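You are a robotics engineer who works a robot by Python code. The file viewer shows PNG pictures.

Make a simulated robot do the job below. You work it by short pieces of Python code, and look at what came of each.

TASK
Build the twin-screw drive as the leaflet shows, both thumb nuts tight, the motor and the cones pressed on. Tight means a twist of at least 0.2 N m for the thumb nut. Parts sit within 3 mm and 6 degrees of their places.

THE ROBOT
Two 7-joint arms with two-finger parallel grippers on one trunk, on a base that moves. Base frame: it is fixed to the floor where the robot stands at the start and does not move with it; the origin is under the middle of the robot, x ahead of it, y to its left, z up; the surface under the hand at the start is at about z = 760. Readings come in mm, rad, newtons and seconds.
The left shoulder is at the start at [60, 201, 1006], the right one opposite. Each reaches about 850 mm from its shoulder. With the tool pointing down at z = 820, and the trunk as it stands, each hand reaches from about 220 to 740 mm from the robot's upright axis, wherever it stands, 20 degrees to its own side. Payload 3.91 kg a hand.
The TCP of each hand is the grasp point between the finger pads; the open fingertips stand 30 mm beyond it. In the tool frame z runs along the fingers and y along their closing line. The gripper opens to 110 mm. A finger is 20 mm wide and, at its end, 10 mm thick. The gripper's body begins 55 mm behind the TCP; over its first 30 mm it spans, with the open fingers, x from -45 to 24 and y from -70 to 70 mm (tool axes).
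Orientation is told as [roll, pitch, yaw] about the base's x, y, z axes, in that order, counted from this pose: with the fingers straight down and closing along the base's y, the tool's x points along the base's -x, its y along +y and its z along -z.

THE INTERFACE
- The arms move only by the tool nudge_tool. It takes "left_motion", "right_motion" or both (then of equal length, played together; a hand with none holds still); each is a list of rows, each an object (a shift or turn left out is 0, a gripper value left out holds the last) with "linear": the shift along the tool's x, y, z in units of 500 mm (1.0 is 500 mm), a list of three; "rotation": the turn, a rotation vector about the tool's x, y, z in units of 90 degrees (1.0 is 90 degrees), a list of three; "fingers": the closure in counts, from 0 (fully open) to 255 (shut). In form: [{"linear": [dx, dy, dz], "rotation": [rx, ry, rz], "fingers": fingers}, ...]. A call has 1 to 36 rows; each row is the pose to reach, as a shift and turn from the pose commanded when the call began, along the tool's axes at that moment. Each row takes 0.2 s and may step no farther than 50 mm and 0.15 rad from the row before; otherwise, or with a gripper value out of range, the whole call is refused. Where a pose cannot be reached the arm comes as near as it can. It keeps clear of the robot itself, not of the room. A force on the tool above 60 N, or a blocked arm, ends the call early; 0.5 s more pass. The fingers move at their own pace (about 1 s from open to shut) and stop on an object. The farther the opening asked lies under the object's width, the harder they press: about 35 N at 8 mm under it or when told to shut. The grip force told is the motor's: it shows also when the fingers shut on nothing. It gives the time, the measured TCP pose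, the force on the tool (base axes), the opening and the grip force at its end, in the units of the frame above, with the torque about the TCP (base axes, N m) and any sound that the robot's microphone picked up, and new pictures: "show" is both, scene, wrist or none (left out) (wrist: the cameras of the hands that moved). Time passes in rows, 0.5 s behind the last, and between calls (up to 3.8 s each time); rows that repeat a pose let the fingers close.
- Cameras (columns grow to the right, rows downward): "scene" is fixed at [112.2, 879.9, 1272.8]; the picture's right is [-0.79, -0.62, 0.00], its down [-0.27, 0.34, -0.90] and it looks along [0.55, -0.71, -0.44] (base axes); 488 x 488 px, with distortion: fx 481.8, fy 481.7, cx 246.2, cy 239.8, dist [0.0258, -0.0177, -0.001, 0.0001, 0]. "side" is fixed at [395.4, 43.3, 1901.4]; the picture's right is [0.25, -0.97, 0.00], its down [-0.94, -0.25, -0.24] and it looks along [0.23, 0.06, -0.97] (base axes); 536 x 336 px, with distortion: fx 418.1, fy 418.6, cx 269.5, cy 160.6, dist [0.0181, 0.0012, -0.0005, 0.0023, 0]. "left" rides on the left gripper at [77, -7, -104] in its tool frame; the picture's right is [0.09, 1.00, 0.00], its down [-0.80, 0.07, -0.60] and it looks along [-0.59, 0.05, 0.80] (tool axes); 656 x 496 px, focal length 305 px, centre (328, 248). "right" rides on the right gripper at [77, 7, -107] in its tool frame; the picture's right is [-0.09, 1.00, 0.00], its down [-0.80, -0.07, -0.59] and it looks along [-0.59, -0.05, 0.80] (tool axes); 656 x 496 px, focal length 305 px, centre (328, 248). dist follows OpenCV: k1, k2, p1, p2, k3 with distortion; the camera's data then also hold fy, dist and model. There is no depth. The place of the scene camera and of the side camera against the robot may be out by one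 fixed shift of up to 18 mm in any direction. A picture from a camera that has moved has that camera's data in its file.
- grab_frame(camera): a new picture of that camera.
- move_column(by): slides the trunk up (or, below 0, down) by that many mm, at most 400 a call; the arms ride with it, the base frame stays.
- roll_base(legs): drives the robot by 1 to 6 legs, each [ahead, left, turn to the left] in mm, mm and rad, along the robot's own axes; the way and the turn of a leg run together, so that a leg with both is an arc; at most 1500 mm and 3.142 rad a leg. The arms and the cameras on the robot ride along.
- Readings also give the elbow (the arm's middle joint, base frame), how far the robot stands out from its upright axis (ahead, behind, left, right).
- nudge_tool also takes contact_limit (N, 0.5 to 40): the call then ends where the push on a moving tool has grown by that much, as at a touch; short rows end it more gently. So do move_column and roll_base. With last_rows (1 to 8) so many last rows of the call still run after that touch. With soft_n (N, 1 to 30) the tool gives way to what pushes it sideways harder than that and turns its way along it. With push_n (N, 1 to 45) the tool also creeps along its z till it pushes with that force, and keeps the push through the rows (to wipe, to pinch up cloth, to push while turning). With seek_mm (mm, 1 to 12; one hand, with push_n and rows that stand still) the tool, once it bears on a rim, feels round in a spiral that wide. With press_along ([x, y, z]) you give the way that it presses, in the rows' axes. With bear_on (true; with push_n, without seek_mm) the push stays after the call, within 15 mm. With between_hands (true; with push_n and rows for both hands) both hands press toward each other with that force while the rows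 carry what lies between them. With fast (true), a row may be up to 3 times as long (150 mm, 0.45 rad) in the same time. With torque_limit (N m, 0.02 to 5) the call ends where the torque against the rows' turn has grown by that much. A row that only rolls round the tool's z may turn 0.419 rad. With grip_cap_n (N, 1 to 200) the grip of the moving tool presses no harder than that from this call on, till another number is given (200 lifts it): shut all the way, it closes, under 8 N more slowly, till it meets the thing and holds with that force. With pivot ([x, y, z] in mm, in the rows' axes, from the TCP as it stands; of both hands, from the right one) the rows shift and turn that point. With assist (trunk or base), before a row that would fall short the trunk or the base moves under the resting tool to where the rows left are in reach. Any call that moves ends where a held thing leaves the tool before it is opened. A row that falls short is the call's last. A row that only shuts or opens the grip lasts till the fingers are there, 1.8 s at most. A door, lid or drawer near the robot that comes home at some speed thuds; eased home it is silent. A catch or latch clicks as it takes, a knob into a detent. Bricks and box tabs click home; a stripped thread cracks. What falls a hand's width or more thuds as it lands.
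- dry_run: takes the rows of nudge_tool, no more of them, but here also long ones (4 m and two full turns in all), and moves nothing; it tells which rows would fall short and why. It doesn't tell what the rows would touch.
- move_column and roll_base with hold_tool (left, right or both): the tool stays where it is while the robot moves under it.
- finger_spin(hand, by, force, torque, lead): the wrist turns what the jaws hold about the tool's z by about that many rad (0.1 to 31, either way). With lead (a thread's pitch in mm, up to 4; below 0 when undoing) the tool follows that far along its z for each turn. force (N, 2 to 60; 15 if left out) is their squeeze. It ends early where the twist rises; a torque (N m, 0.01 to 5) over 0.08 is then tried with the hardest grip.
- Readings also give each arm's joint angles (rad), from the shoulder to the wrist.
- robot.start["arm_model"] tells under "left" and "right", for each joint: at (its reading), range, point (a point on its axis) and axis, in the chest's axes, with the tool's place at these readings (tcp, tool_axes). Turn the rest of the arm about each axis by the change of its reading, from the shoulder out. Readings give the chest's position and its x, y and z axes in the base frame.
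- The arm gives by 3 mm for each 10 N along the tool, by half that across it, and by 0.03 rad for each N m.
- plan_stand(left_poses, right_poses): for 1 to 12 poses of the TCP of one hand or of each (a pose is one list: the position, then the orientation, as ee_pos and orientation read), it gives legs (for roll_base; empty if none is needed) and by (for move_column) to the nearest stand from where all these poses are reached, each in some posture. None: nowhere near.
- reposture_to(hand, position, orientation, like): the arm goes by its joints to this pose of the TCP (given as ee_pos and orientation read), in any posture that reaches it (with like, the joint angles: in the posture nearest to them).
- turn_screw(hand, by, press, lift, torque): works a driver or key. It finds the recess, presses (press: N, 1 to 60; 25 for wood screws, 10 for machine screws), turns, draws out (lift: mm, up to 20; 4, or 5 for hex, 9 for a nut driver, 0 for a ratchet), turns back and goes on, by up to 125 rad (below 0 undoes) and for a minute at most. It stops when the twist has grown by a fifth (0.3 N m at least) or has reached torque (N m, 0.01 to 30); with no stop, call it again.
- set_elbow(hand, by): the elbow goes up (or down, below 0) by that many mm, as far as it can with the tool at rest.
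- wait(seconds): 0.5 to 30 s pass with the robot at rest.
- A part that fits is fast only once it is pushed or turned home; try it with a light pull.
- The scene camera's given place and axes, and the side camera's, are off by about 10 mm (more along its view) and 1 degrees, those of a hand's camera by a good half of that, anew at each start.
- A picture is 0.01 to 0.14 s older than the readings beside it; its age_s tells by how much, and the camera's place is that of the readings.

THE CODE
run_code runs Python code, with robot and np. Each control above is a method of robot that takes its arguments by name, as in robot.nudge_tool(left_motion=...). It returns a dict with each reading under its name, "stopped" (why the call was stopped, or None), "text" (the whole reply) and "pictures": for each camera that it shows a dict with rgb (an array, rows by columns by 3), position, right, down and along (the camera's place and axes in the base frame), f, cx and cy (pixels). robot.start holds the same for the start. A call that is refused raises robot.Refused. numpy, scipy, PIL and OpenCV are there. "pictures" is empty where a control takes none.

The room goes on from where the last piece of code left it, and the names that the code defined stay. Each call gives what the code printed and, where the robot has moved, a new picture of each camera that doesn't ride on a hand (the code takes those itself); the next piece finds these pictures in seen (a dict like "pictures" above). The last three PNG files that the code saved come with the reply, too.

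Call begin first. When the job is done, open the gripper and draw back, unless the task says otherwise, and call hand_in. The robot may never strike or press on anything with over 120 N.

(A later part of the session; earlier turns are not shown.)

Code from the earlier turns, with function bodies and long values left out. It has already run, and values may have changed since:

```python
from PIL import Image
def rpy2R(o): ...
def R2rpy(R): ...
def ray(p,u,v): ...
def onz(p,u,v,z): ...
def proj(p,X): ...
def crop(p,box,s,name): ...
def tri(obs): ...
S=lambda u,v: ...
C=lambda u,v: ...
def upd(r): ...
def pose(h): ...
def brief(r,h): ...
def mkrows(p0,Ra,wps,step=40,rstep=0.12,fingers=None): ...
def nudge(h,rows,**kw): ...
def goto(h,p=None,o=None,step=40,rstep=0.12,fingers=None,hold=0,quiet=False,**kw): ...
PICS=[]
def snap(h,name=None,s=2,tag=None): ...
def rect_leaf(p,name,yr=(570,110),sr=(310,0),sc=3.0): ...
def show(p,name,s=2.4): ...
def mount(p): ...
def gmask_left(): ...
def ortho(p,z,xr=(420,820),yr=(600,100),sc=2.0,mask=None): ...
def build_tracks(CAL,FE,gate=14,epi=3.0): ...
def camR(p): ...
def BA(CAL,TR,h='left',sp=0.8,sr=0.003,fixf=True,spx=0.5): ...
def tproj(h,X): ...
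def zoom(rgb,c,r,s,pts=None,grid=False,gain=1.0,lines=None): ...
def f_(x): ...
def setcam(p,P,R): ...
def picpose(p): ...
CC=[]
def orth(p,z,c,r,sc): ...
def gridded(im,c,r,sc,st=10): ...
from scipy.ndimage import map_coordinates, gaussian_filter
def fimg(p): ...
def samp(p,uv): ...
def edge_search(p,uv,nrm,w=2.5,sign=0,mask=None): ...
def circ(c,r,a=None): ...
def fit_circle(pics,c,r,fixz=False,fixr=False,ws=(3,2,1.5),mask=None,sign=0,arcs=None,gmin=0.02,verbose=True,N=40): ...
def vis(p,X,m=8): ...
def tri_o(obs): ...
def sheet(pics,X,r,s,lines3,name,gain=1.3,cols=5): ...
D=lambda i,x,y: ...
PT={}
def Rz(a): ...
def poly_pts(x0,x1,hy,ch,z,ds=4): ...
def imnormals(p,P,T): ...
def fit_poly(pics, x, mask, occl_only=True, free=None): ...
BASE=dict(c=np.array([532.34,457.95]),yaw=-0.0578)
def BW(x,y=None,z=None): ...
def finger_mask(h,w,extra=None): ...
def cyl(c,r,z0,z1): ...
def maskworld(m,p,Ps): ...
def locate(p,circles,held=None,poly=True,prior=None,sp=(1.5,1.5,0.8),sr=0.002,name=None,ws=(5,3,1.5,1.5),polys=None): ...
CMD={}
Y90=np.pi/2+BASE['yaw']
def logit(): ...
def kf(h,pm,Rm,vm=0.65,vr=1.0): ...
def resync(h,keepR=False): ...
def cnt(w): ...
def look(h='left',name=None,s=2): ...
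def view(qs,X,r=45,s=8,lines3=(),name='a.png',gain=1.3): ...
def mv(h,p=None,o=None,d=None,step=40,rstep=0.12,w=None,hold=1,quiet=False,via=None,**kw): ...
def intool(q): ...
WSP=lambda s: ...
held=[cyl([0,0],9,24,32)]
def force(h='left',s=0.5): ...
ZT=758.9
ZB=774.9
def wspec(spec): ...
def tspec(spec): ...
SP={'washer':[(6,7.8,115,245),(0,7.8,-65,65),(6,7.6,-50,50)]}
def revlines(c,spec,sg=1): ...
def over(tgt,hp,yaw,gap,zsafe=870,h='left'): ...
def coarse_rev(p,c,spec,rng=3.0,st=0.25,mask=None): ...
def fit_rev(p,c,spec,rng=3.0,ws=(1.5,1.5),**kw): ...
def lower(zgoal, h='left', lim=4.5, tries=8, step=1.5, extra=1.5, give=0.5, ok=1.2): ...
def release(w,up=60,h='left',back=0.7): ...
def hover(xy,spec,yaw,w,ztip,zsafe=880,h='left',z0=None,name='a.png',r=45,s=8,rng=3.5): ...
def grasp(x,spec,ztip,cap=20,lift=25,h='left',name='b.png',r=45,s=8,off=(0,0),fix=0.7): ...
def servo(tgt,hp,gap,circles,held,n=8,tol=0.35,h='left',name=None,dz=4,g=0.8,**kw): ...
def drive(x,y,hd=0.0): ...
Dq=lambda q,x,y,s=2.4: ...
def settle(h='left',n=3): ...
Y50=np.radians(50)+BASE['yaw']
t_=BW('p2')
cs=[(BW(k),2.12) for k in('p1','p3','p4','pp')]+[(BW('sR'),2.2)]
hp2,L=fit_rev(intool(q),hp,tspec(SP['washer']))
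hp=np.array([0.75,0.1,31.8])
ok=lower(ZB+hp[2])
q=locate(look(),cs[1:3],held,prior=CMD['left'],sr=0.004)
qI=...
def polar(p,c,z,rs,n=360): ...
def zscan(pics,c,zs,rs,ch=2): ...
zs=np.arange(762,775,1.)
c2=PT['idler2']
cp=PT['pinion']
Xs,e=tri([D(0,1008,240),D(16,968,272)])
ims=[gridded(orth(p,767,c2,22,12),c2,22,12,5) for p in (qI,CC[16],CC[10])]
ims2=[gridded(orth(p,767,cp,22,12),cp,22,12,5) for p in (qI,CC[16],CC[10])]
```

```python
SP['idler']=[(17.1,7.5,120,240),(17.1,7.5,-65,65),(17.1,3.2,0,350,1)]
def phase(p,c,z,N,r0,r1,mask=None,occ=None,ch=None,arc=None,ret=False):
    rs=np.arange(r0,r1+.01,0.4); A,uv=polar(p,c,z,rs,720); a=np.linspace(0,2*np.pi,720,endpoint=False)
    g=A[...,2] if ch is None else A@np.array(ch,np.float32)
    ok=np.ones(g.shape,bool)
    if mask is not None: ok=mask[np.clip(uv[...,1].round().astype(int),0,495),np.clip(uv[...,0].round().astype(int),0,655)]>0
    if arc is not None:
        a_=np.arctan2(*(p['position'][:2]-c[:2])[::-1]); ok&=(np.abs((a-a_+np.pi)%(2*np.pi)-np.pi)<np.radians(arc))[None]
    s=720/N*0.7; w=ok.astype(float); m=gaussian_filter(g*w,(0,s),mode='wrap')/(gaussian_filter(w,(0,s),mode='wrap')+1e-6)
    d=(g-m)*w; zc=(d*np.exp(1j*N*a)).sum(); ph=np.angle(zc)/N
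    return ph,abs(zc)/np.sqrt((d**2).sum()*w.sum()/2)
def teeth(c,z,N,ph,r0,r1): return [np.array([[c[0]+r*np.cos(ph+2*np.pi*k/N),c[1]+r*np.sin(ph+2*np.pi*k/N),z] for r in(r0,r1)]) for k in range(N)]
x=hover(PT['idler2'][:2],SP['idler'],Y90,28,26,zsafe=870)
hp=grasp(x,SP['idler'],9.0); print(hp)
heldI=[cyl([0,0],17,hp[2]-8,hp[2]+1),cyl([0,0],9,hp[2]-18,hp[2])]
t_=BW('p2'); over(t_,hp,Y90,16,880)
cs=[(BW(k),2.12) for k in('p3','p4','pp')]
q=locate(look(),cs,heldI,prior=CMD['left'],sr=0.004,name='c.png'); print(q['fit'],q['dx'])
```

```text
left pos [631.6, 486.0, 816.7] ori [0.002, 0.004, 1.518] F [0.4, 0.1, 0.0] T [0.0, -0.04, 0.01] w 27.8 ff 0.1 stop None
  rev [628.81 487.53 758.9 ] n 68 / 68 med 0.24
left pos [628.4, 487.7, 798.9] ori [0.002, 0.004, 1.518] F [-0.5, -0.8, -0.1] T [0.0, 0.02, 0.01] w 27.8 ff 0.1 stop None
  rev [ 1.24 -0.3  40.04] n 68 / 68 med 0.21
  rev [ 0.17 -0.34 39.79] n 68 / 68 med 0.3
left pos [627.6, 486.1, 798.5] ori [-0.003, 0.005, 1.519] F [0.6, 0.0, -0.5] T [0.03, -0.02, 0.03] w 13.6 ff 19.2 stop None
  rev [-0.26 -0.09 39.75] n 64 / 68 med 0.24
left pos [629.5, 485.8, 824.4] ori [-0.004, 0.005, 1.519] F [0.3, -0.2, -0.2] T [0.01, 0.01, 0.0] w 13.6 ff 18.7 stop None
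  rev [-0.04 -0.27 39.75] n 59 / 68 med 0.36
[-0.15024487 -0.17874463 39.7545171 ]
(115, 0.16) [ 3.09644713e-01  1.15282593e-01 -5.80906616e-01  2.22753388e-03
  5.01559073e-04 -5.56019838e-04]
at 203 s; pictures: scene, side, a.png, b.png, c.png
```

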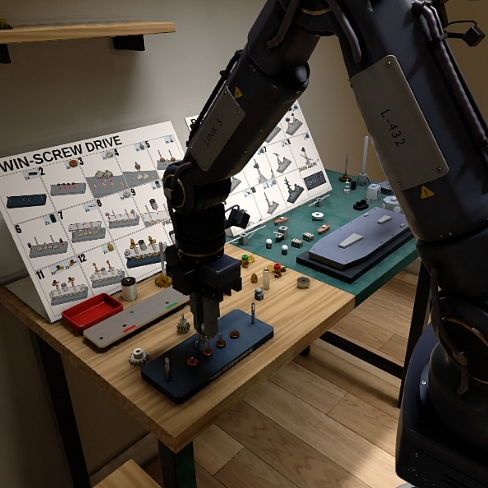

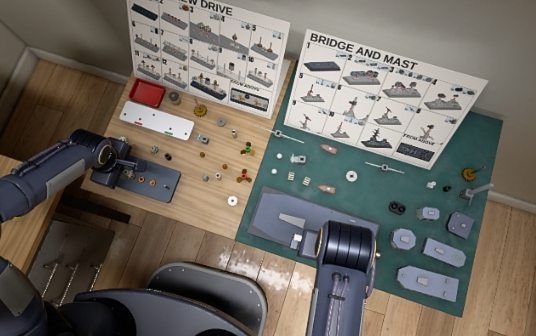

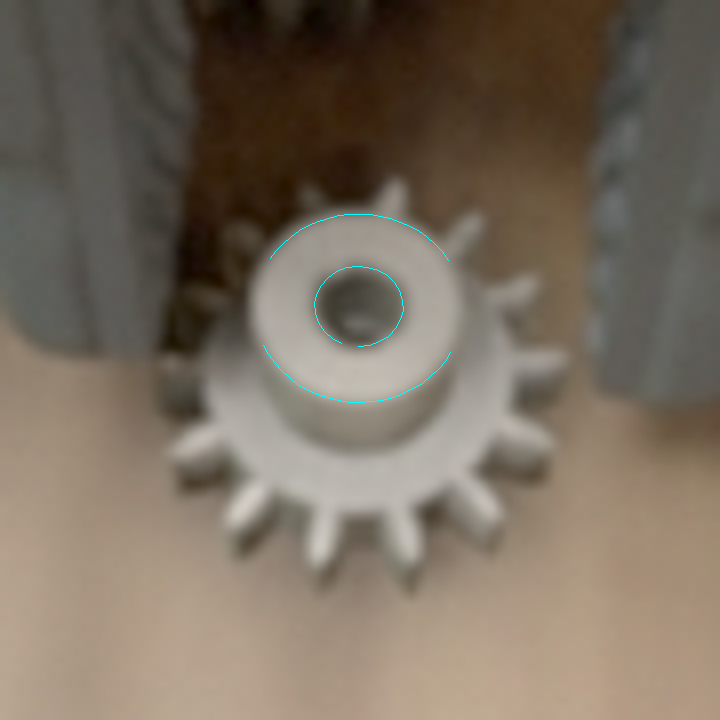

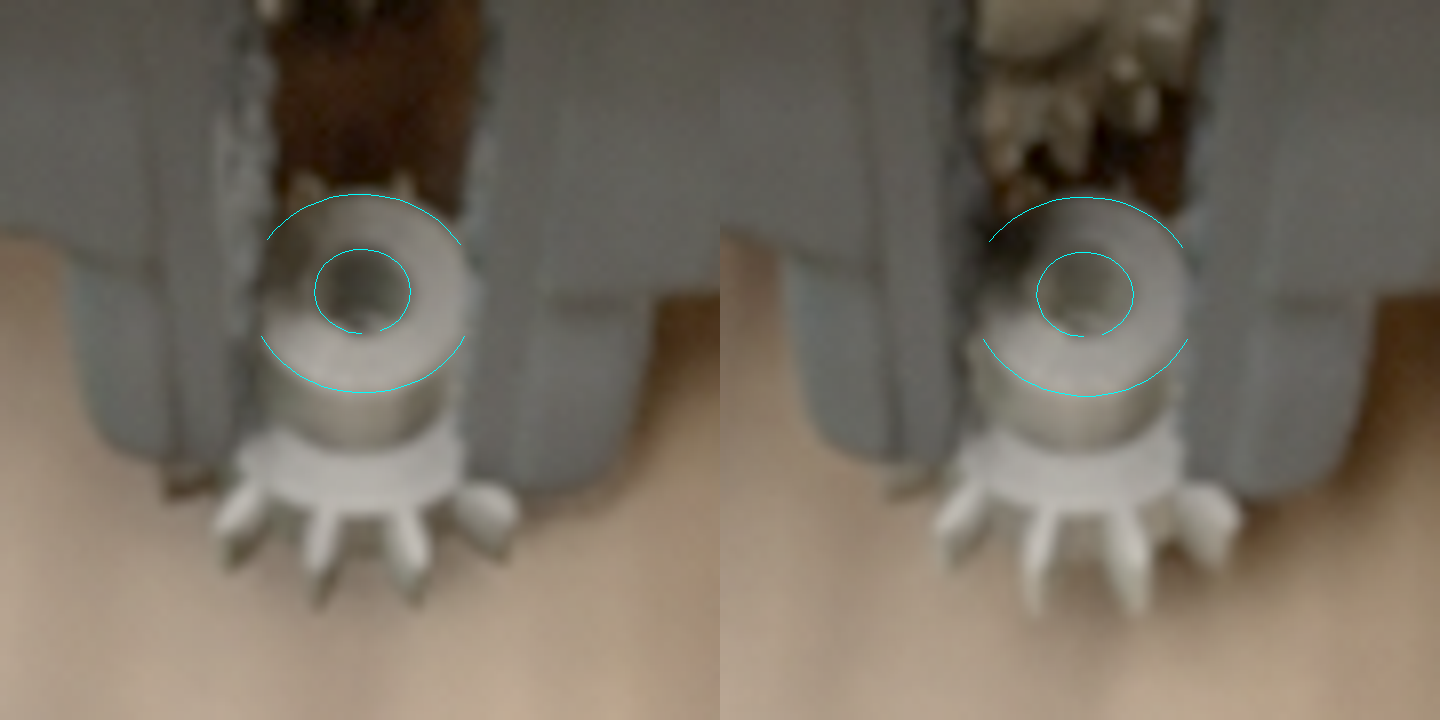

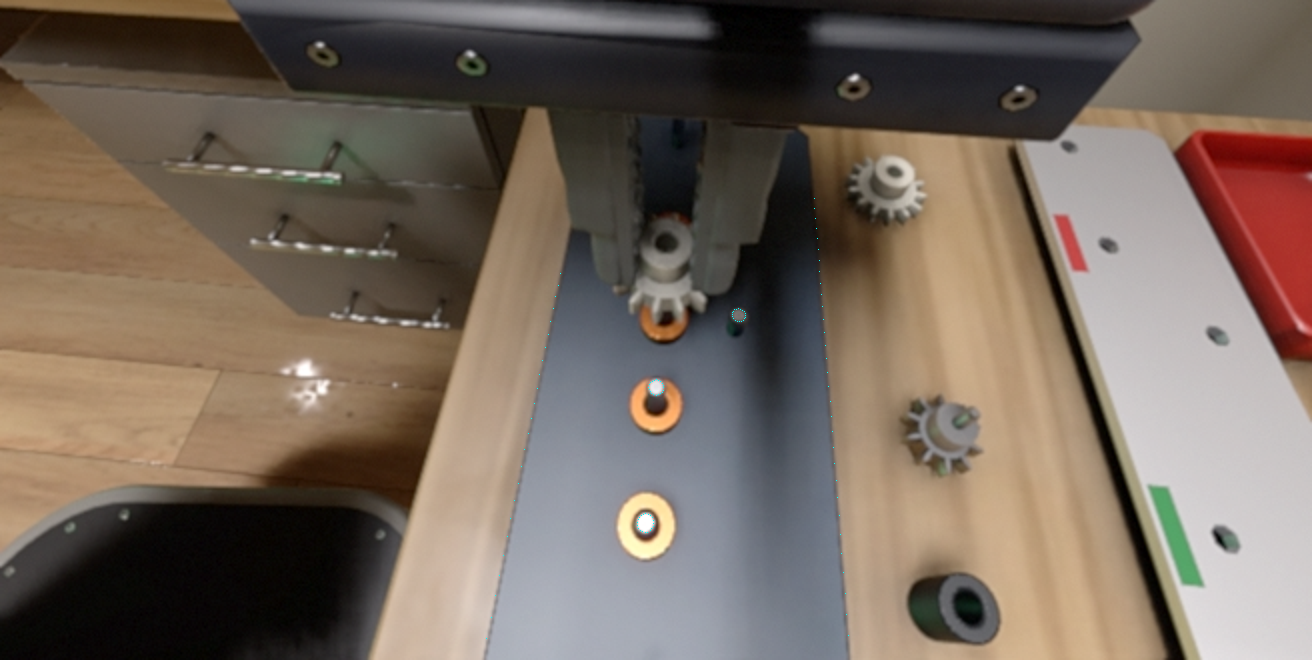

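```python
hp=np.array([-0.3,-0.1,39.75])
q=servo(t_,hp,2.5,cs,heldI,n=6,tol=0.35)
ok=lower(ZB+5.5+hp[2]); print(ok)
q=locate(look(),cs[:2],heldI,prior=CMD['left'],sr=0.004); print(q['P'],q['P']+q['Rt']@hp-np.r_[t_[:2],ZB])
view(intool(q),[0,0,35],gain=1.6,name='a.png');
```

```text
servo err [ -0.29  -0.33 -12.46] (114, 0.16) dx [ 0.27  0.16 -0.51] tilt [ 7.0000e-04 -2.4000e-03  1.5114e+00]
 servo err [-0.21  0.45 -8.67] (112, 0.16) dx [ 0.53 -0.06  0.12] tilt [ 1.4000e-03 -1.5000e-03  1.5117e+00]
 servo err [-0.05 -0.2  -4.  ] (112, 0.15) dx [ 0.43  0.35 -0.34] tilt [ 9.0000e-04 -1.1000e-03  1.5116e+00]
 servo err [ 0.58 -0.26 -0.39] (114, 0.16) dx [-0.27  0.31  0.13] tilt [ 0.0016 -0.0023  1.5116]
 servo err [-0.15  0.03  0.38] (109, 0.16) dx [ 0.01  0.13 -0.04] tilt [ 8.0000e-04 -2.1000e-03  1.5116e+00]
 lower: z 819.0 to go -1.1 F [0.6 0.7 0.6] stop w 13.5
True
[532.97725945 471.75775257 820.14999833] [-0.08367689  0.1027214   5.49976527]
at 210 s; pictures: scene, side, a.png
```

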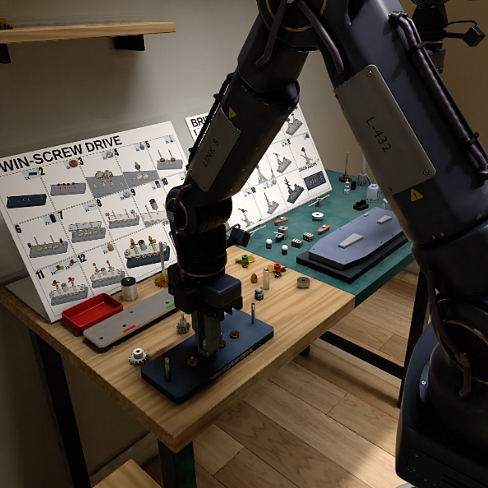

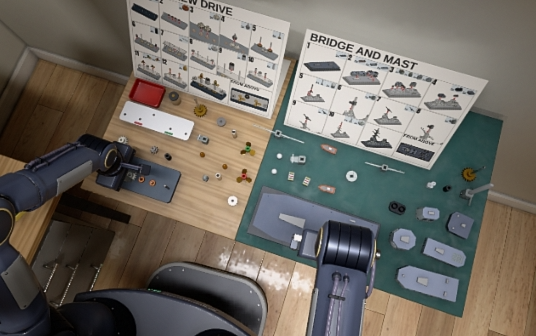

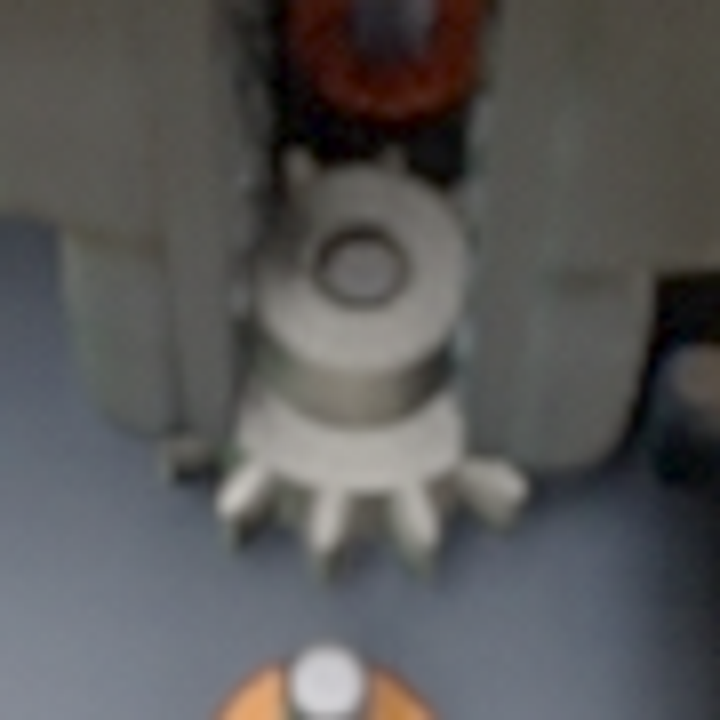

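```python
release(21,up=45)
mv('left',d=[0,35,0],w=60,quiet=True)
ZG=ZB+5.2+7.3
q=locate(look(),cs,None,prior=CMD['left'],sr=0.004); print(q['fit'],q['dx'])
c=BW('p2'); ph2,qual=phase(q,c,ZG,14,12.5,15.3,arc=110); print(np.degrees(ph2),qual)
view(q,np.r_[c[:2],ZG],45,8,lines3=teeth(c,ZG,14,ph2,11,16),name='c.png')
x=hover(PT['idler1'][:2],SP['idler'],Y90,28,26,zsafe=870)
hp=grasp(x,SP['idler'],9.0,name='b.png'); print(hp)
q=look(); tq=intool(q)
pht,qual=phase(tq,hp,hp[2]-7.3,14,12.5,15.3,arc=50); print(np.degrees(pht),qual)
view(tq,[0,0,35],lines3=teeth(hp,hp[2]-7.3,14,pht,11,16),name='a.png');
```

```text
left pos [533.8, 470.4, 820.1] ori [0.003, 0.0, 1.509] F [-0.3, 0.7, 1.0] T [-0.04, -0.01, 0.02] w 21.3 ff 0.1 stop None
(107, 0.15) [-1.34809329  0.08486052  0.46032651  0.00171847  0.00192147  0.001541  ]
4.656669626472018 0.8688076236360541
left pos [623.4, 537.2, 814.3] ori [0.0, -0.002, 1.511] F [-0.8, 0.4, -1.0] T [-0.04, -0.01, 0.02] w 28.1 ff 0.1 stop None
  rev [622.27 536.13 758.9 ] n 68 / 68 med 0.19
left pos [622.5, 535.8, 798.0] ori [0.0, -0.002, 1.509] F [0.0, -0.3, -0.1] T [-0.02, 0.01, 0.0] w 28.1 ff 0.1 stop None
  rev [-0.55  0.33 39.71] n 68 / 68 med 0.26
left pos [622.2, 535.9, 798.4] ori [-0.002, -0.002, 1.509] F [-0.4, 0.0, 0.4] T [-0.01, -0.04, 0.0] w 13.3 ff 20.5 stop None
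  rev [ 0.11 -0.14 39.61] n 62 / 68 med 0.33
left pos [622.7, 536.4, 824.1] ori [-0.004, -0.002, 1.512] F [-0.3, -0.8, 0.7] T [0.02, -0.02, 0.01] w 13.3 ff 20.2 stop None
  rev [3.000e-01 1.000e-02 3.961e+01] n 61 / 68 med 0.27
[ 0.20603651 -0.06279583 39.61287238]
2.3561020308836054 0.8293664797822059
at 223 s; pictures: scene, side, c.png, b.png, a.png
```

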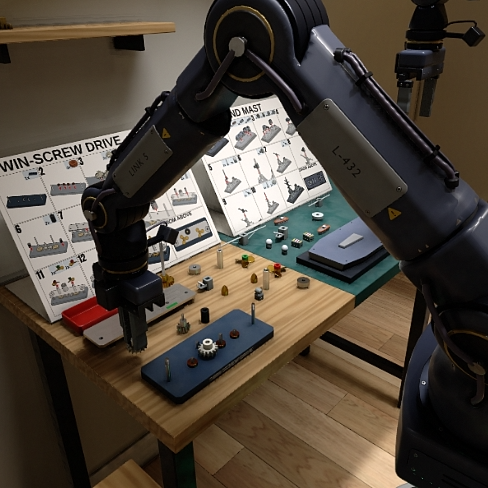

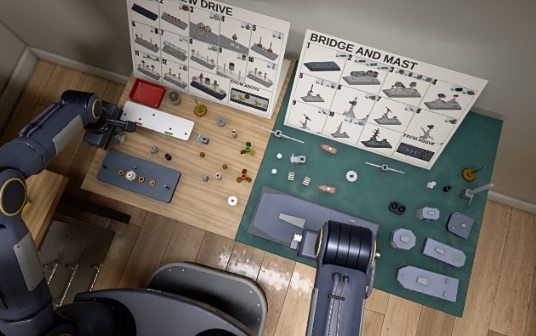

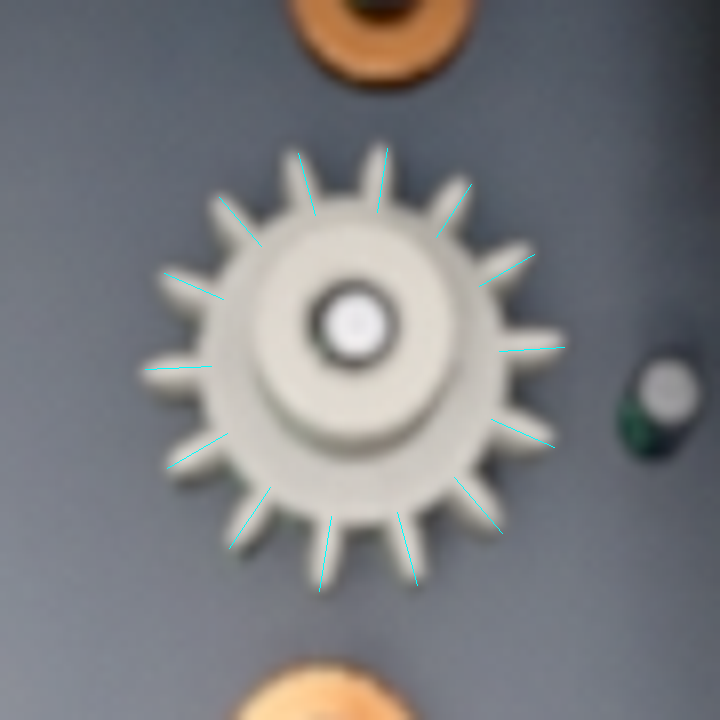

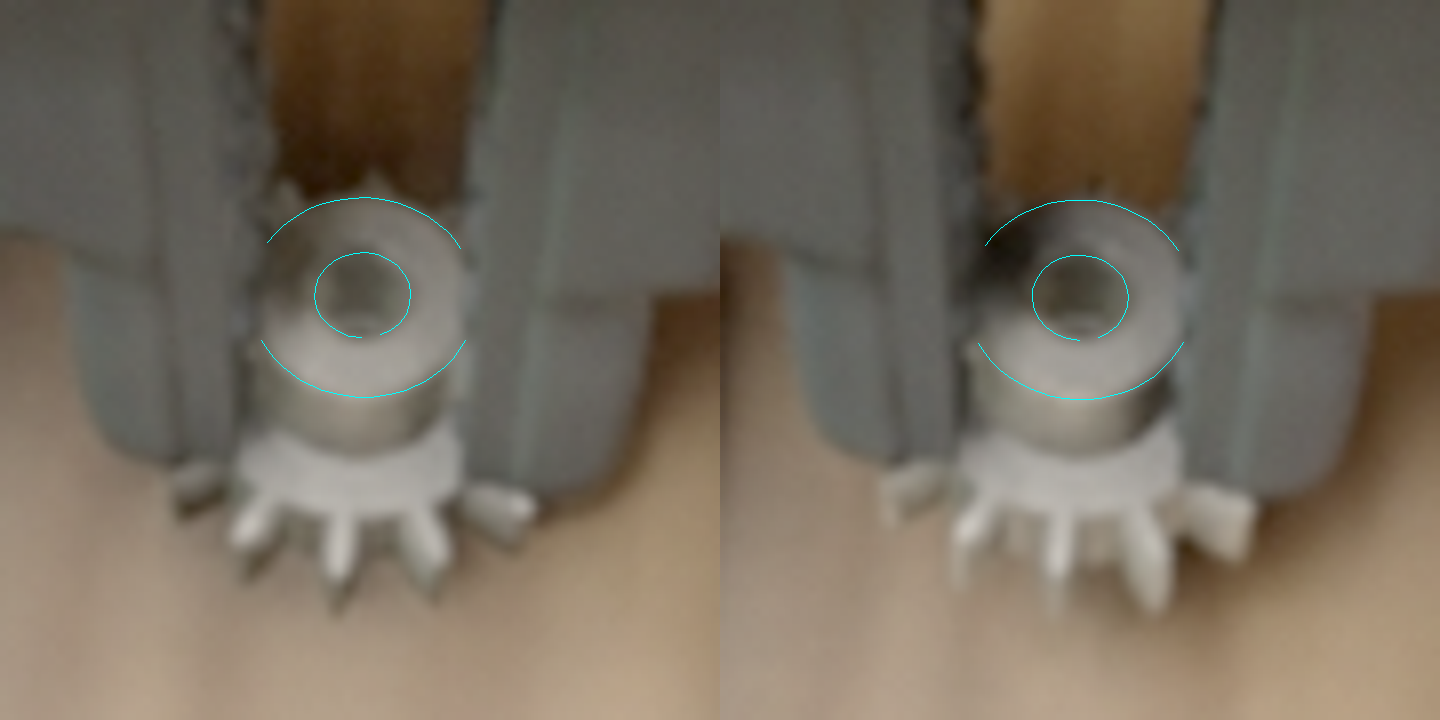

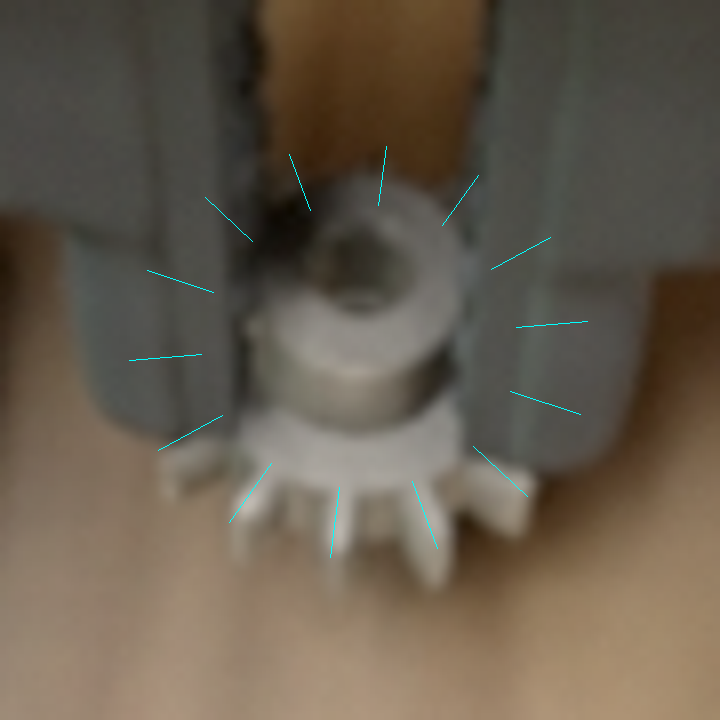

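```python
def mesh_yaw(cA,NA,phA,cB,NB,pht,yaw0):
    th=np.arctan2(cB[1]-cA[1],cB[0]-cA[0])
    phB=(np.pi-NA*(phA-th))/NB+th+np.pi
    yaw=phB-np.pi+pht; per=2*np.pi/NB
    return yaw0+(yaw-yaw0+per/2)%per-per/2
yw=mesh_yaw(BW('p2'),14,ph2,BW('p3'),14,pht,Y90); print(np.degrees(yw-Y90))
hp=np.array([0.0,-0.1,39.6])
t_=BW('p3'); over(t_,hp,yw,14,870)
cs=[(BW('p4'),2.12),(BW('sR'),2.2)]
q=servo(t_,hp,2.5,cs,heldI,n=6,tol=0.35,name='b.png')
ok=lower(ZB+5.5+hp[2]); print(ok)
q=locate(look(),cs,heldI,prior=CMD['left'],sr=0.004); print(q['P'],q['P']+q['Rt']@hp-np.r_[t_[:2],ZB])
view(intool(q),[0,0,30],60,6,gain=1.6,name='a.png');
```

```text
-5.612263651444491
 servo err [  1.32  -0.21 -12.69] (91, 0.13) dx [-0.71  0.03  0.98] tilt [ 2.700e-03 -1.000e-03  1.419e+00]
 servo err [ 0.1   0.37 -7.31] (91, 0.09) dx [-0.27 -0.24  0.24] tilt [ 3.3000e-03 -4.0000e-04  1.4193e+00]
 servo err [-0.34 -0.2  -2.84] (90, 0.13) dx [ 0.18 -0.1  -0.22] tilt [ 3.5000e-03 -7.0000e-04  1.4193e+00]
 servo err [-0.21  0.79 -0.21] (88, 0.11) dx [ 0.29 -0.69  0.12] tilt [ 2.9000e-03 -5.0000e-04  1.4198e+00]
 servo err [-0.95 -0.53  0.37] (88, 0.12) dx [ 0.93 -0.01 -0.18] tilt [ 3.0000e-03 -7.0000e-04  1.4196e+00]
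 servo err [-0.39 -0.29 -0.06] (89, 0.12) dx [1.13 0.15 0.14] tilt [ 3.3000e-03 -1.3000e-03  1.4197e+00]
 lower: z 821.3 to go 1.3 F [-1.9  2.3  3.2] stop w 13.3
 lower: z 821.3 to go 1.3 F [ 0.6  0.6 -0.2] stop w 13.3
False
[531.53150232 443.4986316  821.07768723] [-4.85931833e-03 -4.43220963e-01  6.57757385e+00]
at 236 s; pictures: scene, side, b.png, a.png
```

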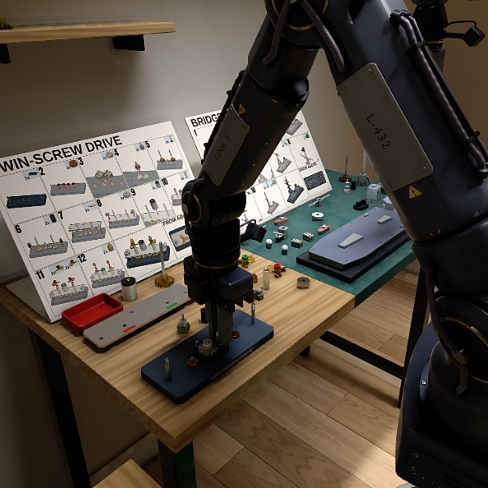

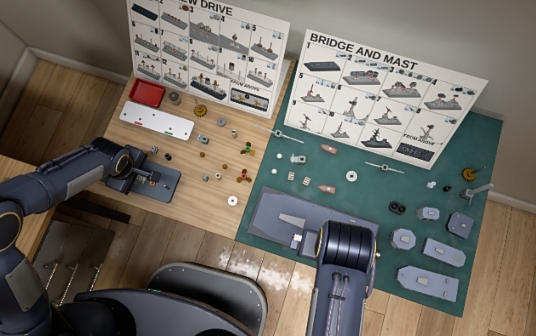

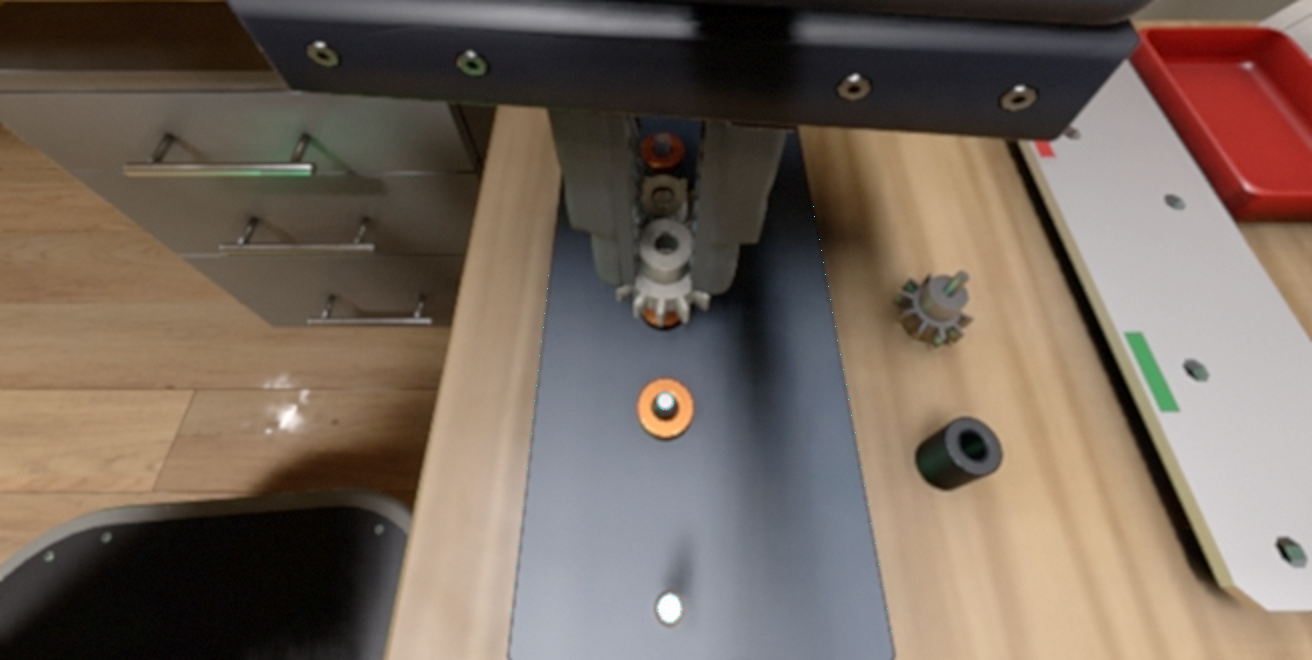

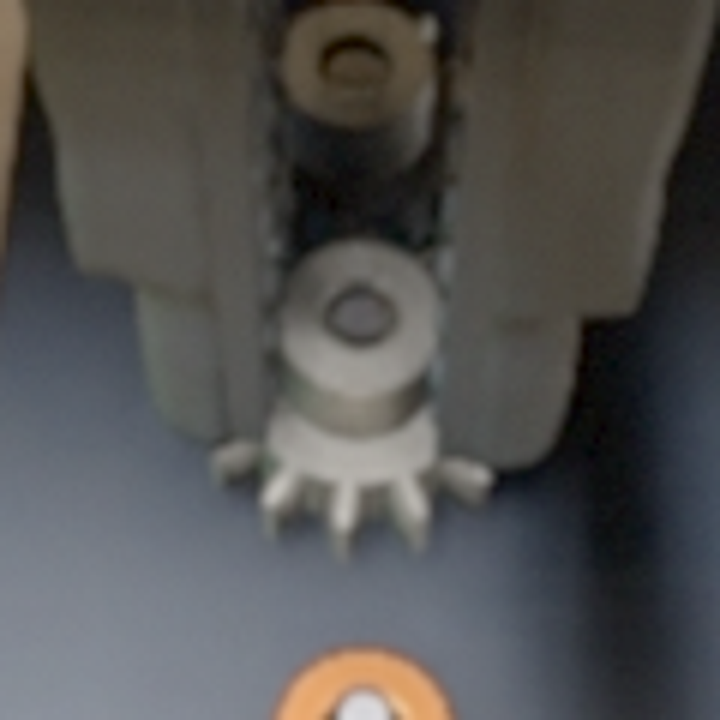

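```python
release(21,up=45,back=0)
mv('left',BW(0,55,868),[0,0,Y90],w=70,quiet=True)
cs=[(BW(k),2.12) for k in('p2','p3','p4','pp')]
q=locate(look(),cs,None,prior=CMD['left'],sr=0.004); print(q['fit'],q['dx'])
PH={}
for k in('p2','p3'):
    PH[k],qual=phase(q,BW(k),ZG,14,12.5,15.3); print(k,np.degrees(PH[k]),qual)
view(q,BW(0,0,ZG),70,6,lines3=teeth(BW('p2'),ZG,14,PH['p2'],11,16)+teeth(BW('p3'),ZG,14,PH['p3'],11,16),name='c.png')
# pinion geometry
ps=[p for p in CC if vis(p,PT['pinion'][:3],25)]
for z in (778,781): ph_=fit_circle(ps,[620.1,440.8,z],6.2,ws=(2,1.5,1.5))
SP['pinion']=[(ph_[2]-ZT,ph_[3],-70,70),(ph_[2]-ZT,ph_[3],110,150),(ph_[2]-ZT,ph_[3],210,250),(33.7,1.9,60,300),(13.6,7.6,-60,60)]
x=hover(PT['pinion'][:2],SP['pinion'],BASE['yaw'],26,42,zsafe=870)
```

```text
left pos [530.1, 442.1, 821.0] ori [0.001, -0.002, 1.42] F [-0.2, 0.2, 0.0] T [0.01, 0.02, -0.01] w 21.3 ff 0.1 stop None
(127, 0.13) [ 0.11418055  0.12515385 -0.2196741   0.00032554  0.00193191  0.00084037]
p2 5.662868025889387 0.8049237406578604
p3 3.945841859578976 0.7272693801913063
  circle [620.23 440.31 778.48   7.06] n 494 med 0.55
  circle [620.35 440.77 781.57   5.99] n 581 med 0.25
left pos [619.3, 437.9, 831.3] ori [0.003, 0.0, -0.06] F [-0.4, -0.6, 0.3] T [0.02, 0.03, 0.01] w 25.4 ff 0.1 stop None
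  rev [620.43 440.99 758.9 ] n 63 / 65 med 0.25
at 245 s; pictures: scene, side, c.png, a.png
```

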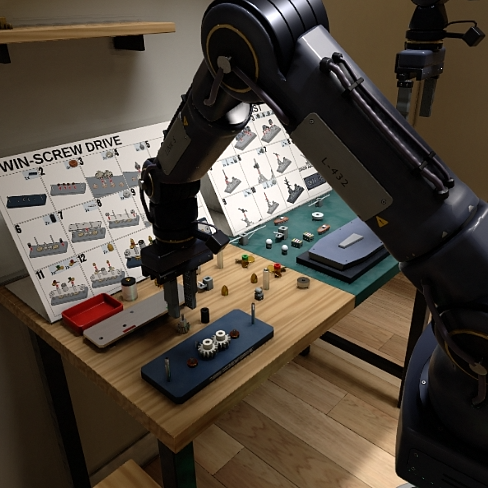

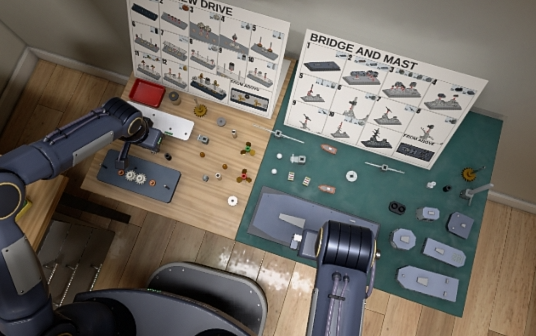

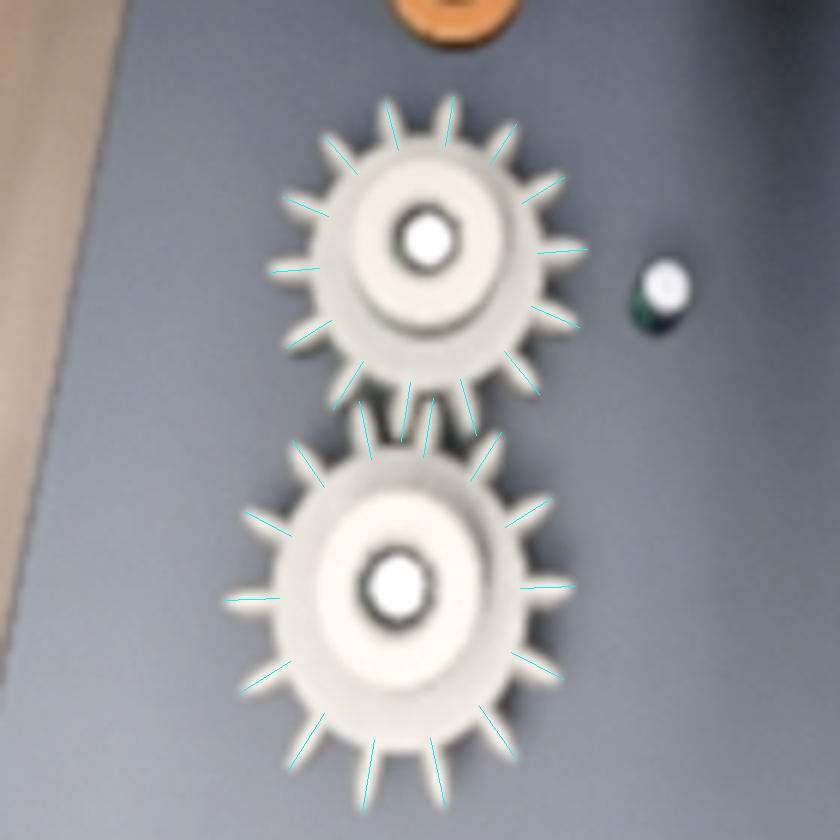

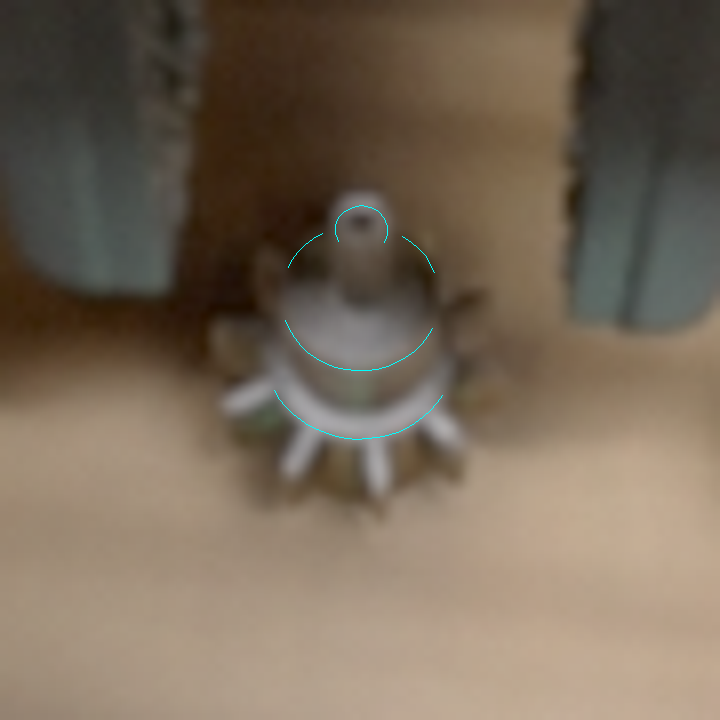

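```python
SP['pinion']=[(22.7,6.0,-65,65),(34.5,2.3,70,290),(13.6,7.6,-45,45)]
hp=grasp(x,SP['pinion'],15.2,name='b.png'); print(hp)
q=look(); tq=intool(q)
pht,qual=phase(tq,hp,hp[2]-13.6,10,8.6,11.4,arc=50); print(np.degrees(pht),qual)
view(tq,[0,0,30],lines3=teeth(hp,hp[2]-13.6,10,pht,7.5,12),name='a.png');
```

```text
left pos [619.8, 441.7, 806.8] ori [0.003, 0.002, -0.06] F [-0.1, 0.0, 0.4] T [0.0, 0.0, 0.03] w 25.4 ff 0.1 stop None
  rev [-0.22 -1.78 46.26] n 44 / 46 med 0.54
  rev [-0.11 -0.26 46.16] n 43 / 46 med 0.4
left pos [619.5, 439.8, 805.1] ori [-0.001, 0.0, -0.06] F [-0.1, -0.1, 0.0] T [-0.01, -0.02, -0.03] w 11.0 ff 18.3 stop None
  rev [-1.59  0.07 46.21] n 36 / 46 med 0.27
left pos [620.1, 439.6, 830.5] ori [-0.003, -0.001, -0.06] F [-0.4, 0.4, -0.8] T [0.01, 0.02, -0.03] w 11.0 ff 18.6 stop None
  rev [-1.45  0.26 46.21] n 34 / 46 med 0.3
[-1.52050403  0.16331743 46.21212599]
-14.972443535609042 0.6982262294019181
at 251 s; pictures: scene, side, b.png, a.png
```

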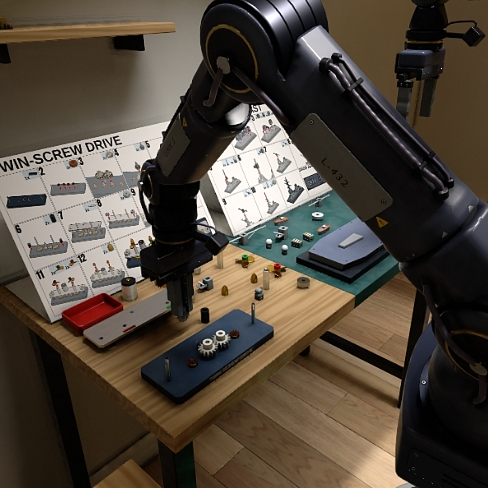

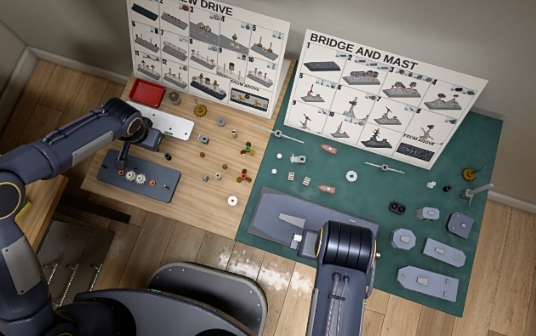

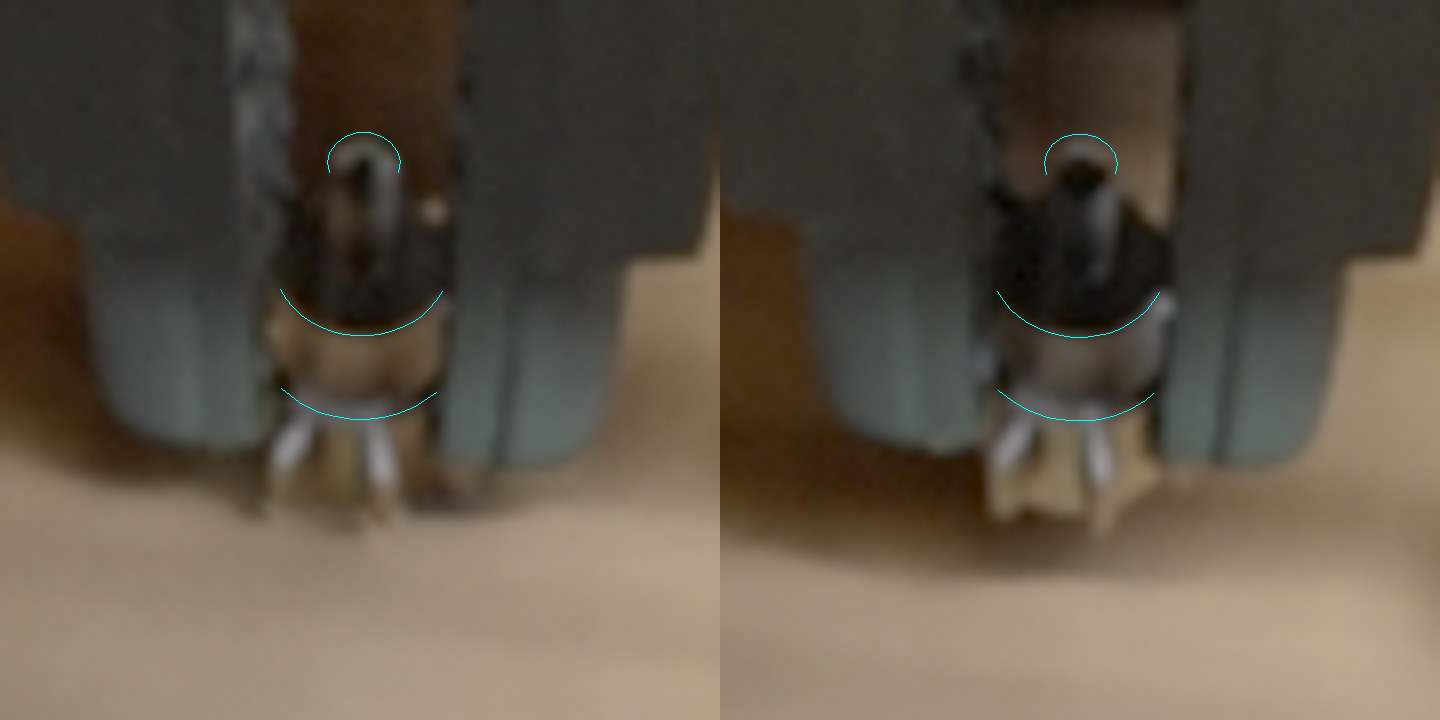

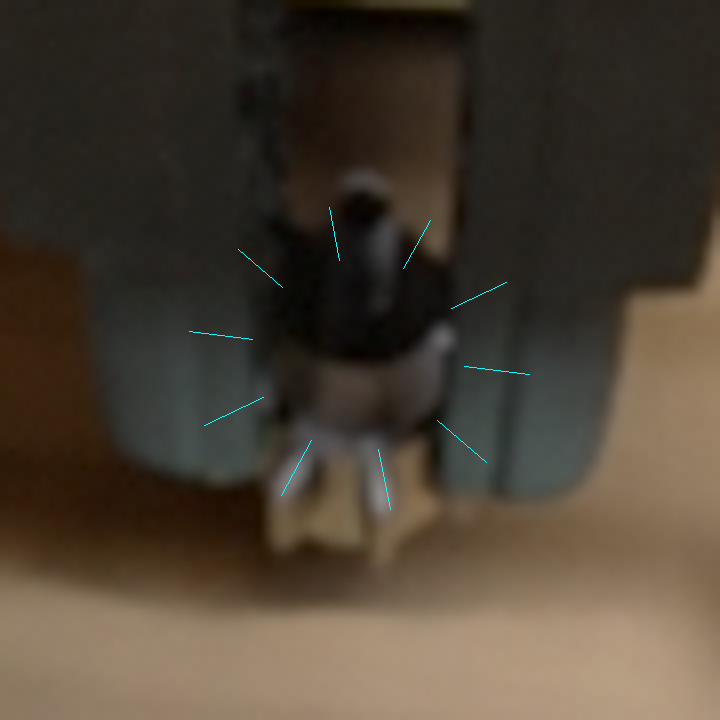

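```python
q0=PICS[-4]; h0,L0=fit_rev(intool(q0),[0,0,46.2],tspec(SP['pinion']))
yw=mesh_yaw(BW('p2'),14,PH['p2'],BW('pp'),10,pht,BASE['yaw']+0.1); print(np.degrees(yw-BASE['yaw']))
t_=BW('pp'); over(t_,hp,yw,22,880)
heldP=[cyl([0,0],13.5,hp[2]-14,hp[2]+1),cyl([0,0],8,hp[2]-36,hp[2])]
OCC=[cyl(BW(k),16,ZB,ZB+13) for k in('p2','p3')]
cs=[(BW(k),2.12) for k in('p1','p2','p3','p4')]
q=locate(look(),cs,heldP,prior=CMD['left'],sr=0.004,name='b.png'); print(q['fit'],q['dx'])
h1,L1=fit_rev(intool(q),hp,tspec(SP['pinion']))
Image.fromarray(np.hstack([view(intool(q0),[0,0,30],lines3=L0,name=None,gain=1.8),view(intool(q),[0,0,30],lines3=L1,name=None,gain=1.8)])).save('a.png')
```

```text
rev [-0.13 -0.26 46.2 ] n 43 / 46 med 0.37
-9.536833250052664
(136, 0.29) [ 0.05192558 -0.00361853 -0.27438418 -0.00313658 -0.00182089  0.00251225]
  rev [-1.41  0.21 46.21] n 29 / 46 med 0.31
at 253 s; pictures: scene, side, b.png, a.png
```

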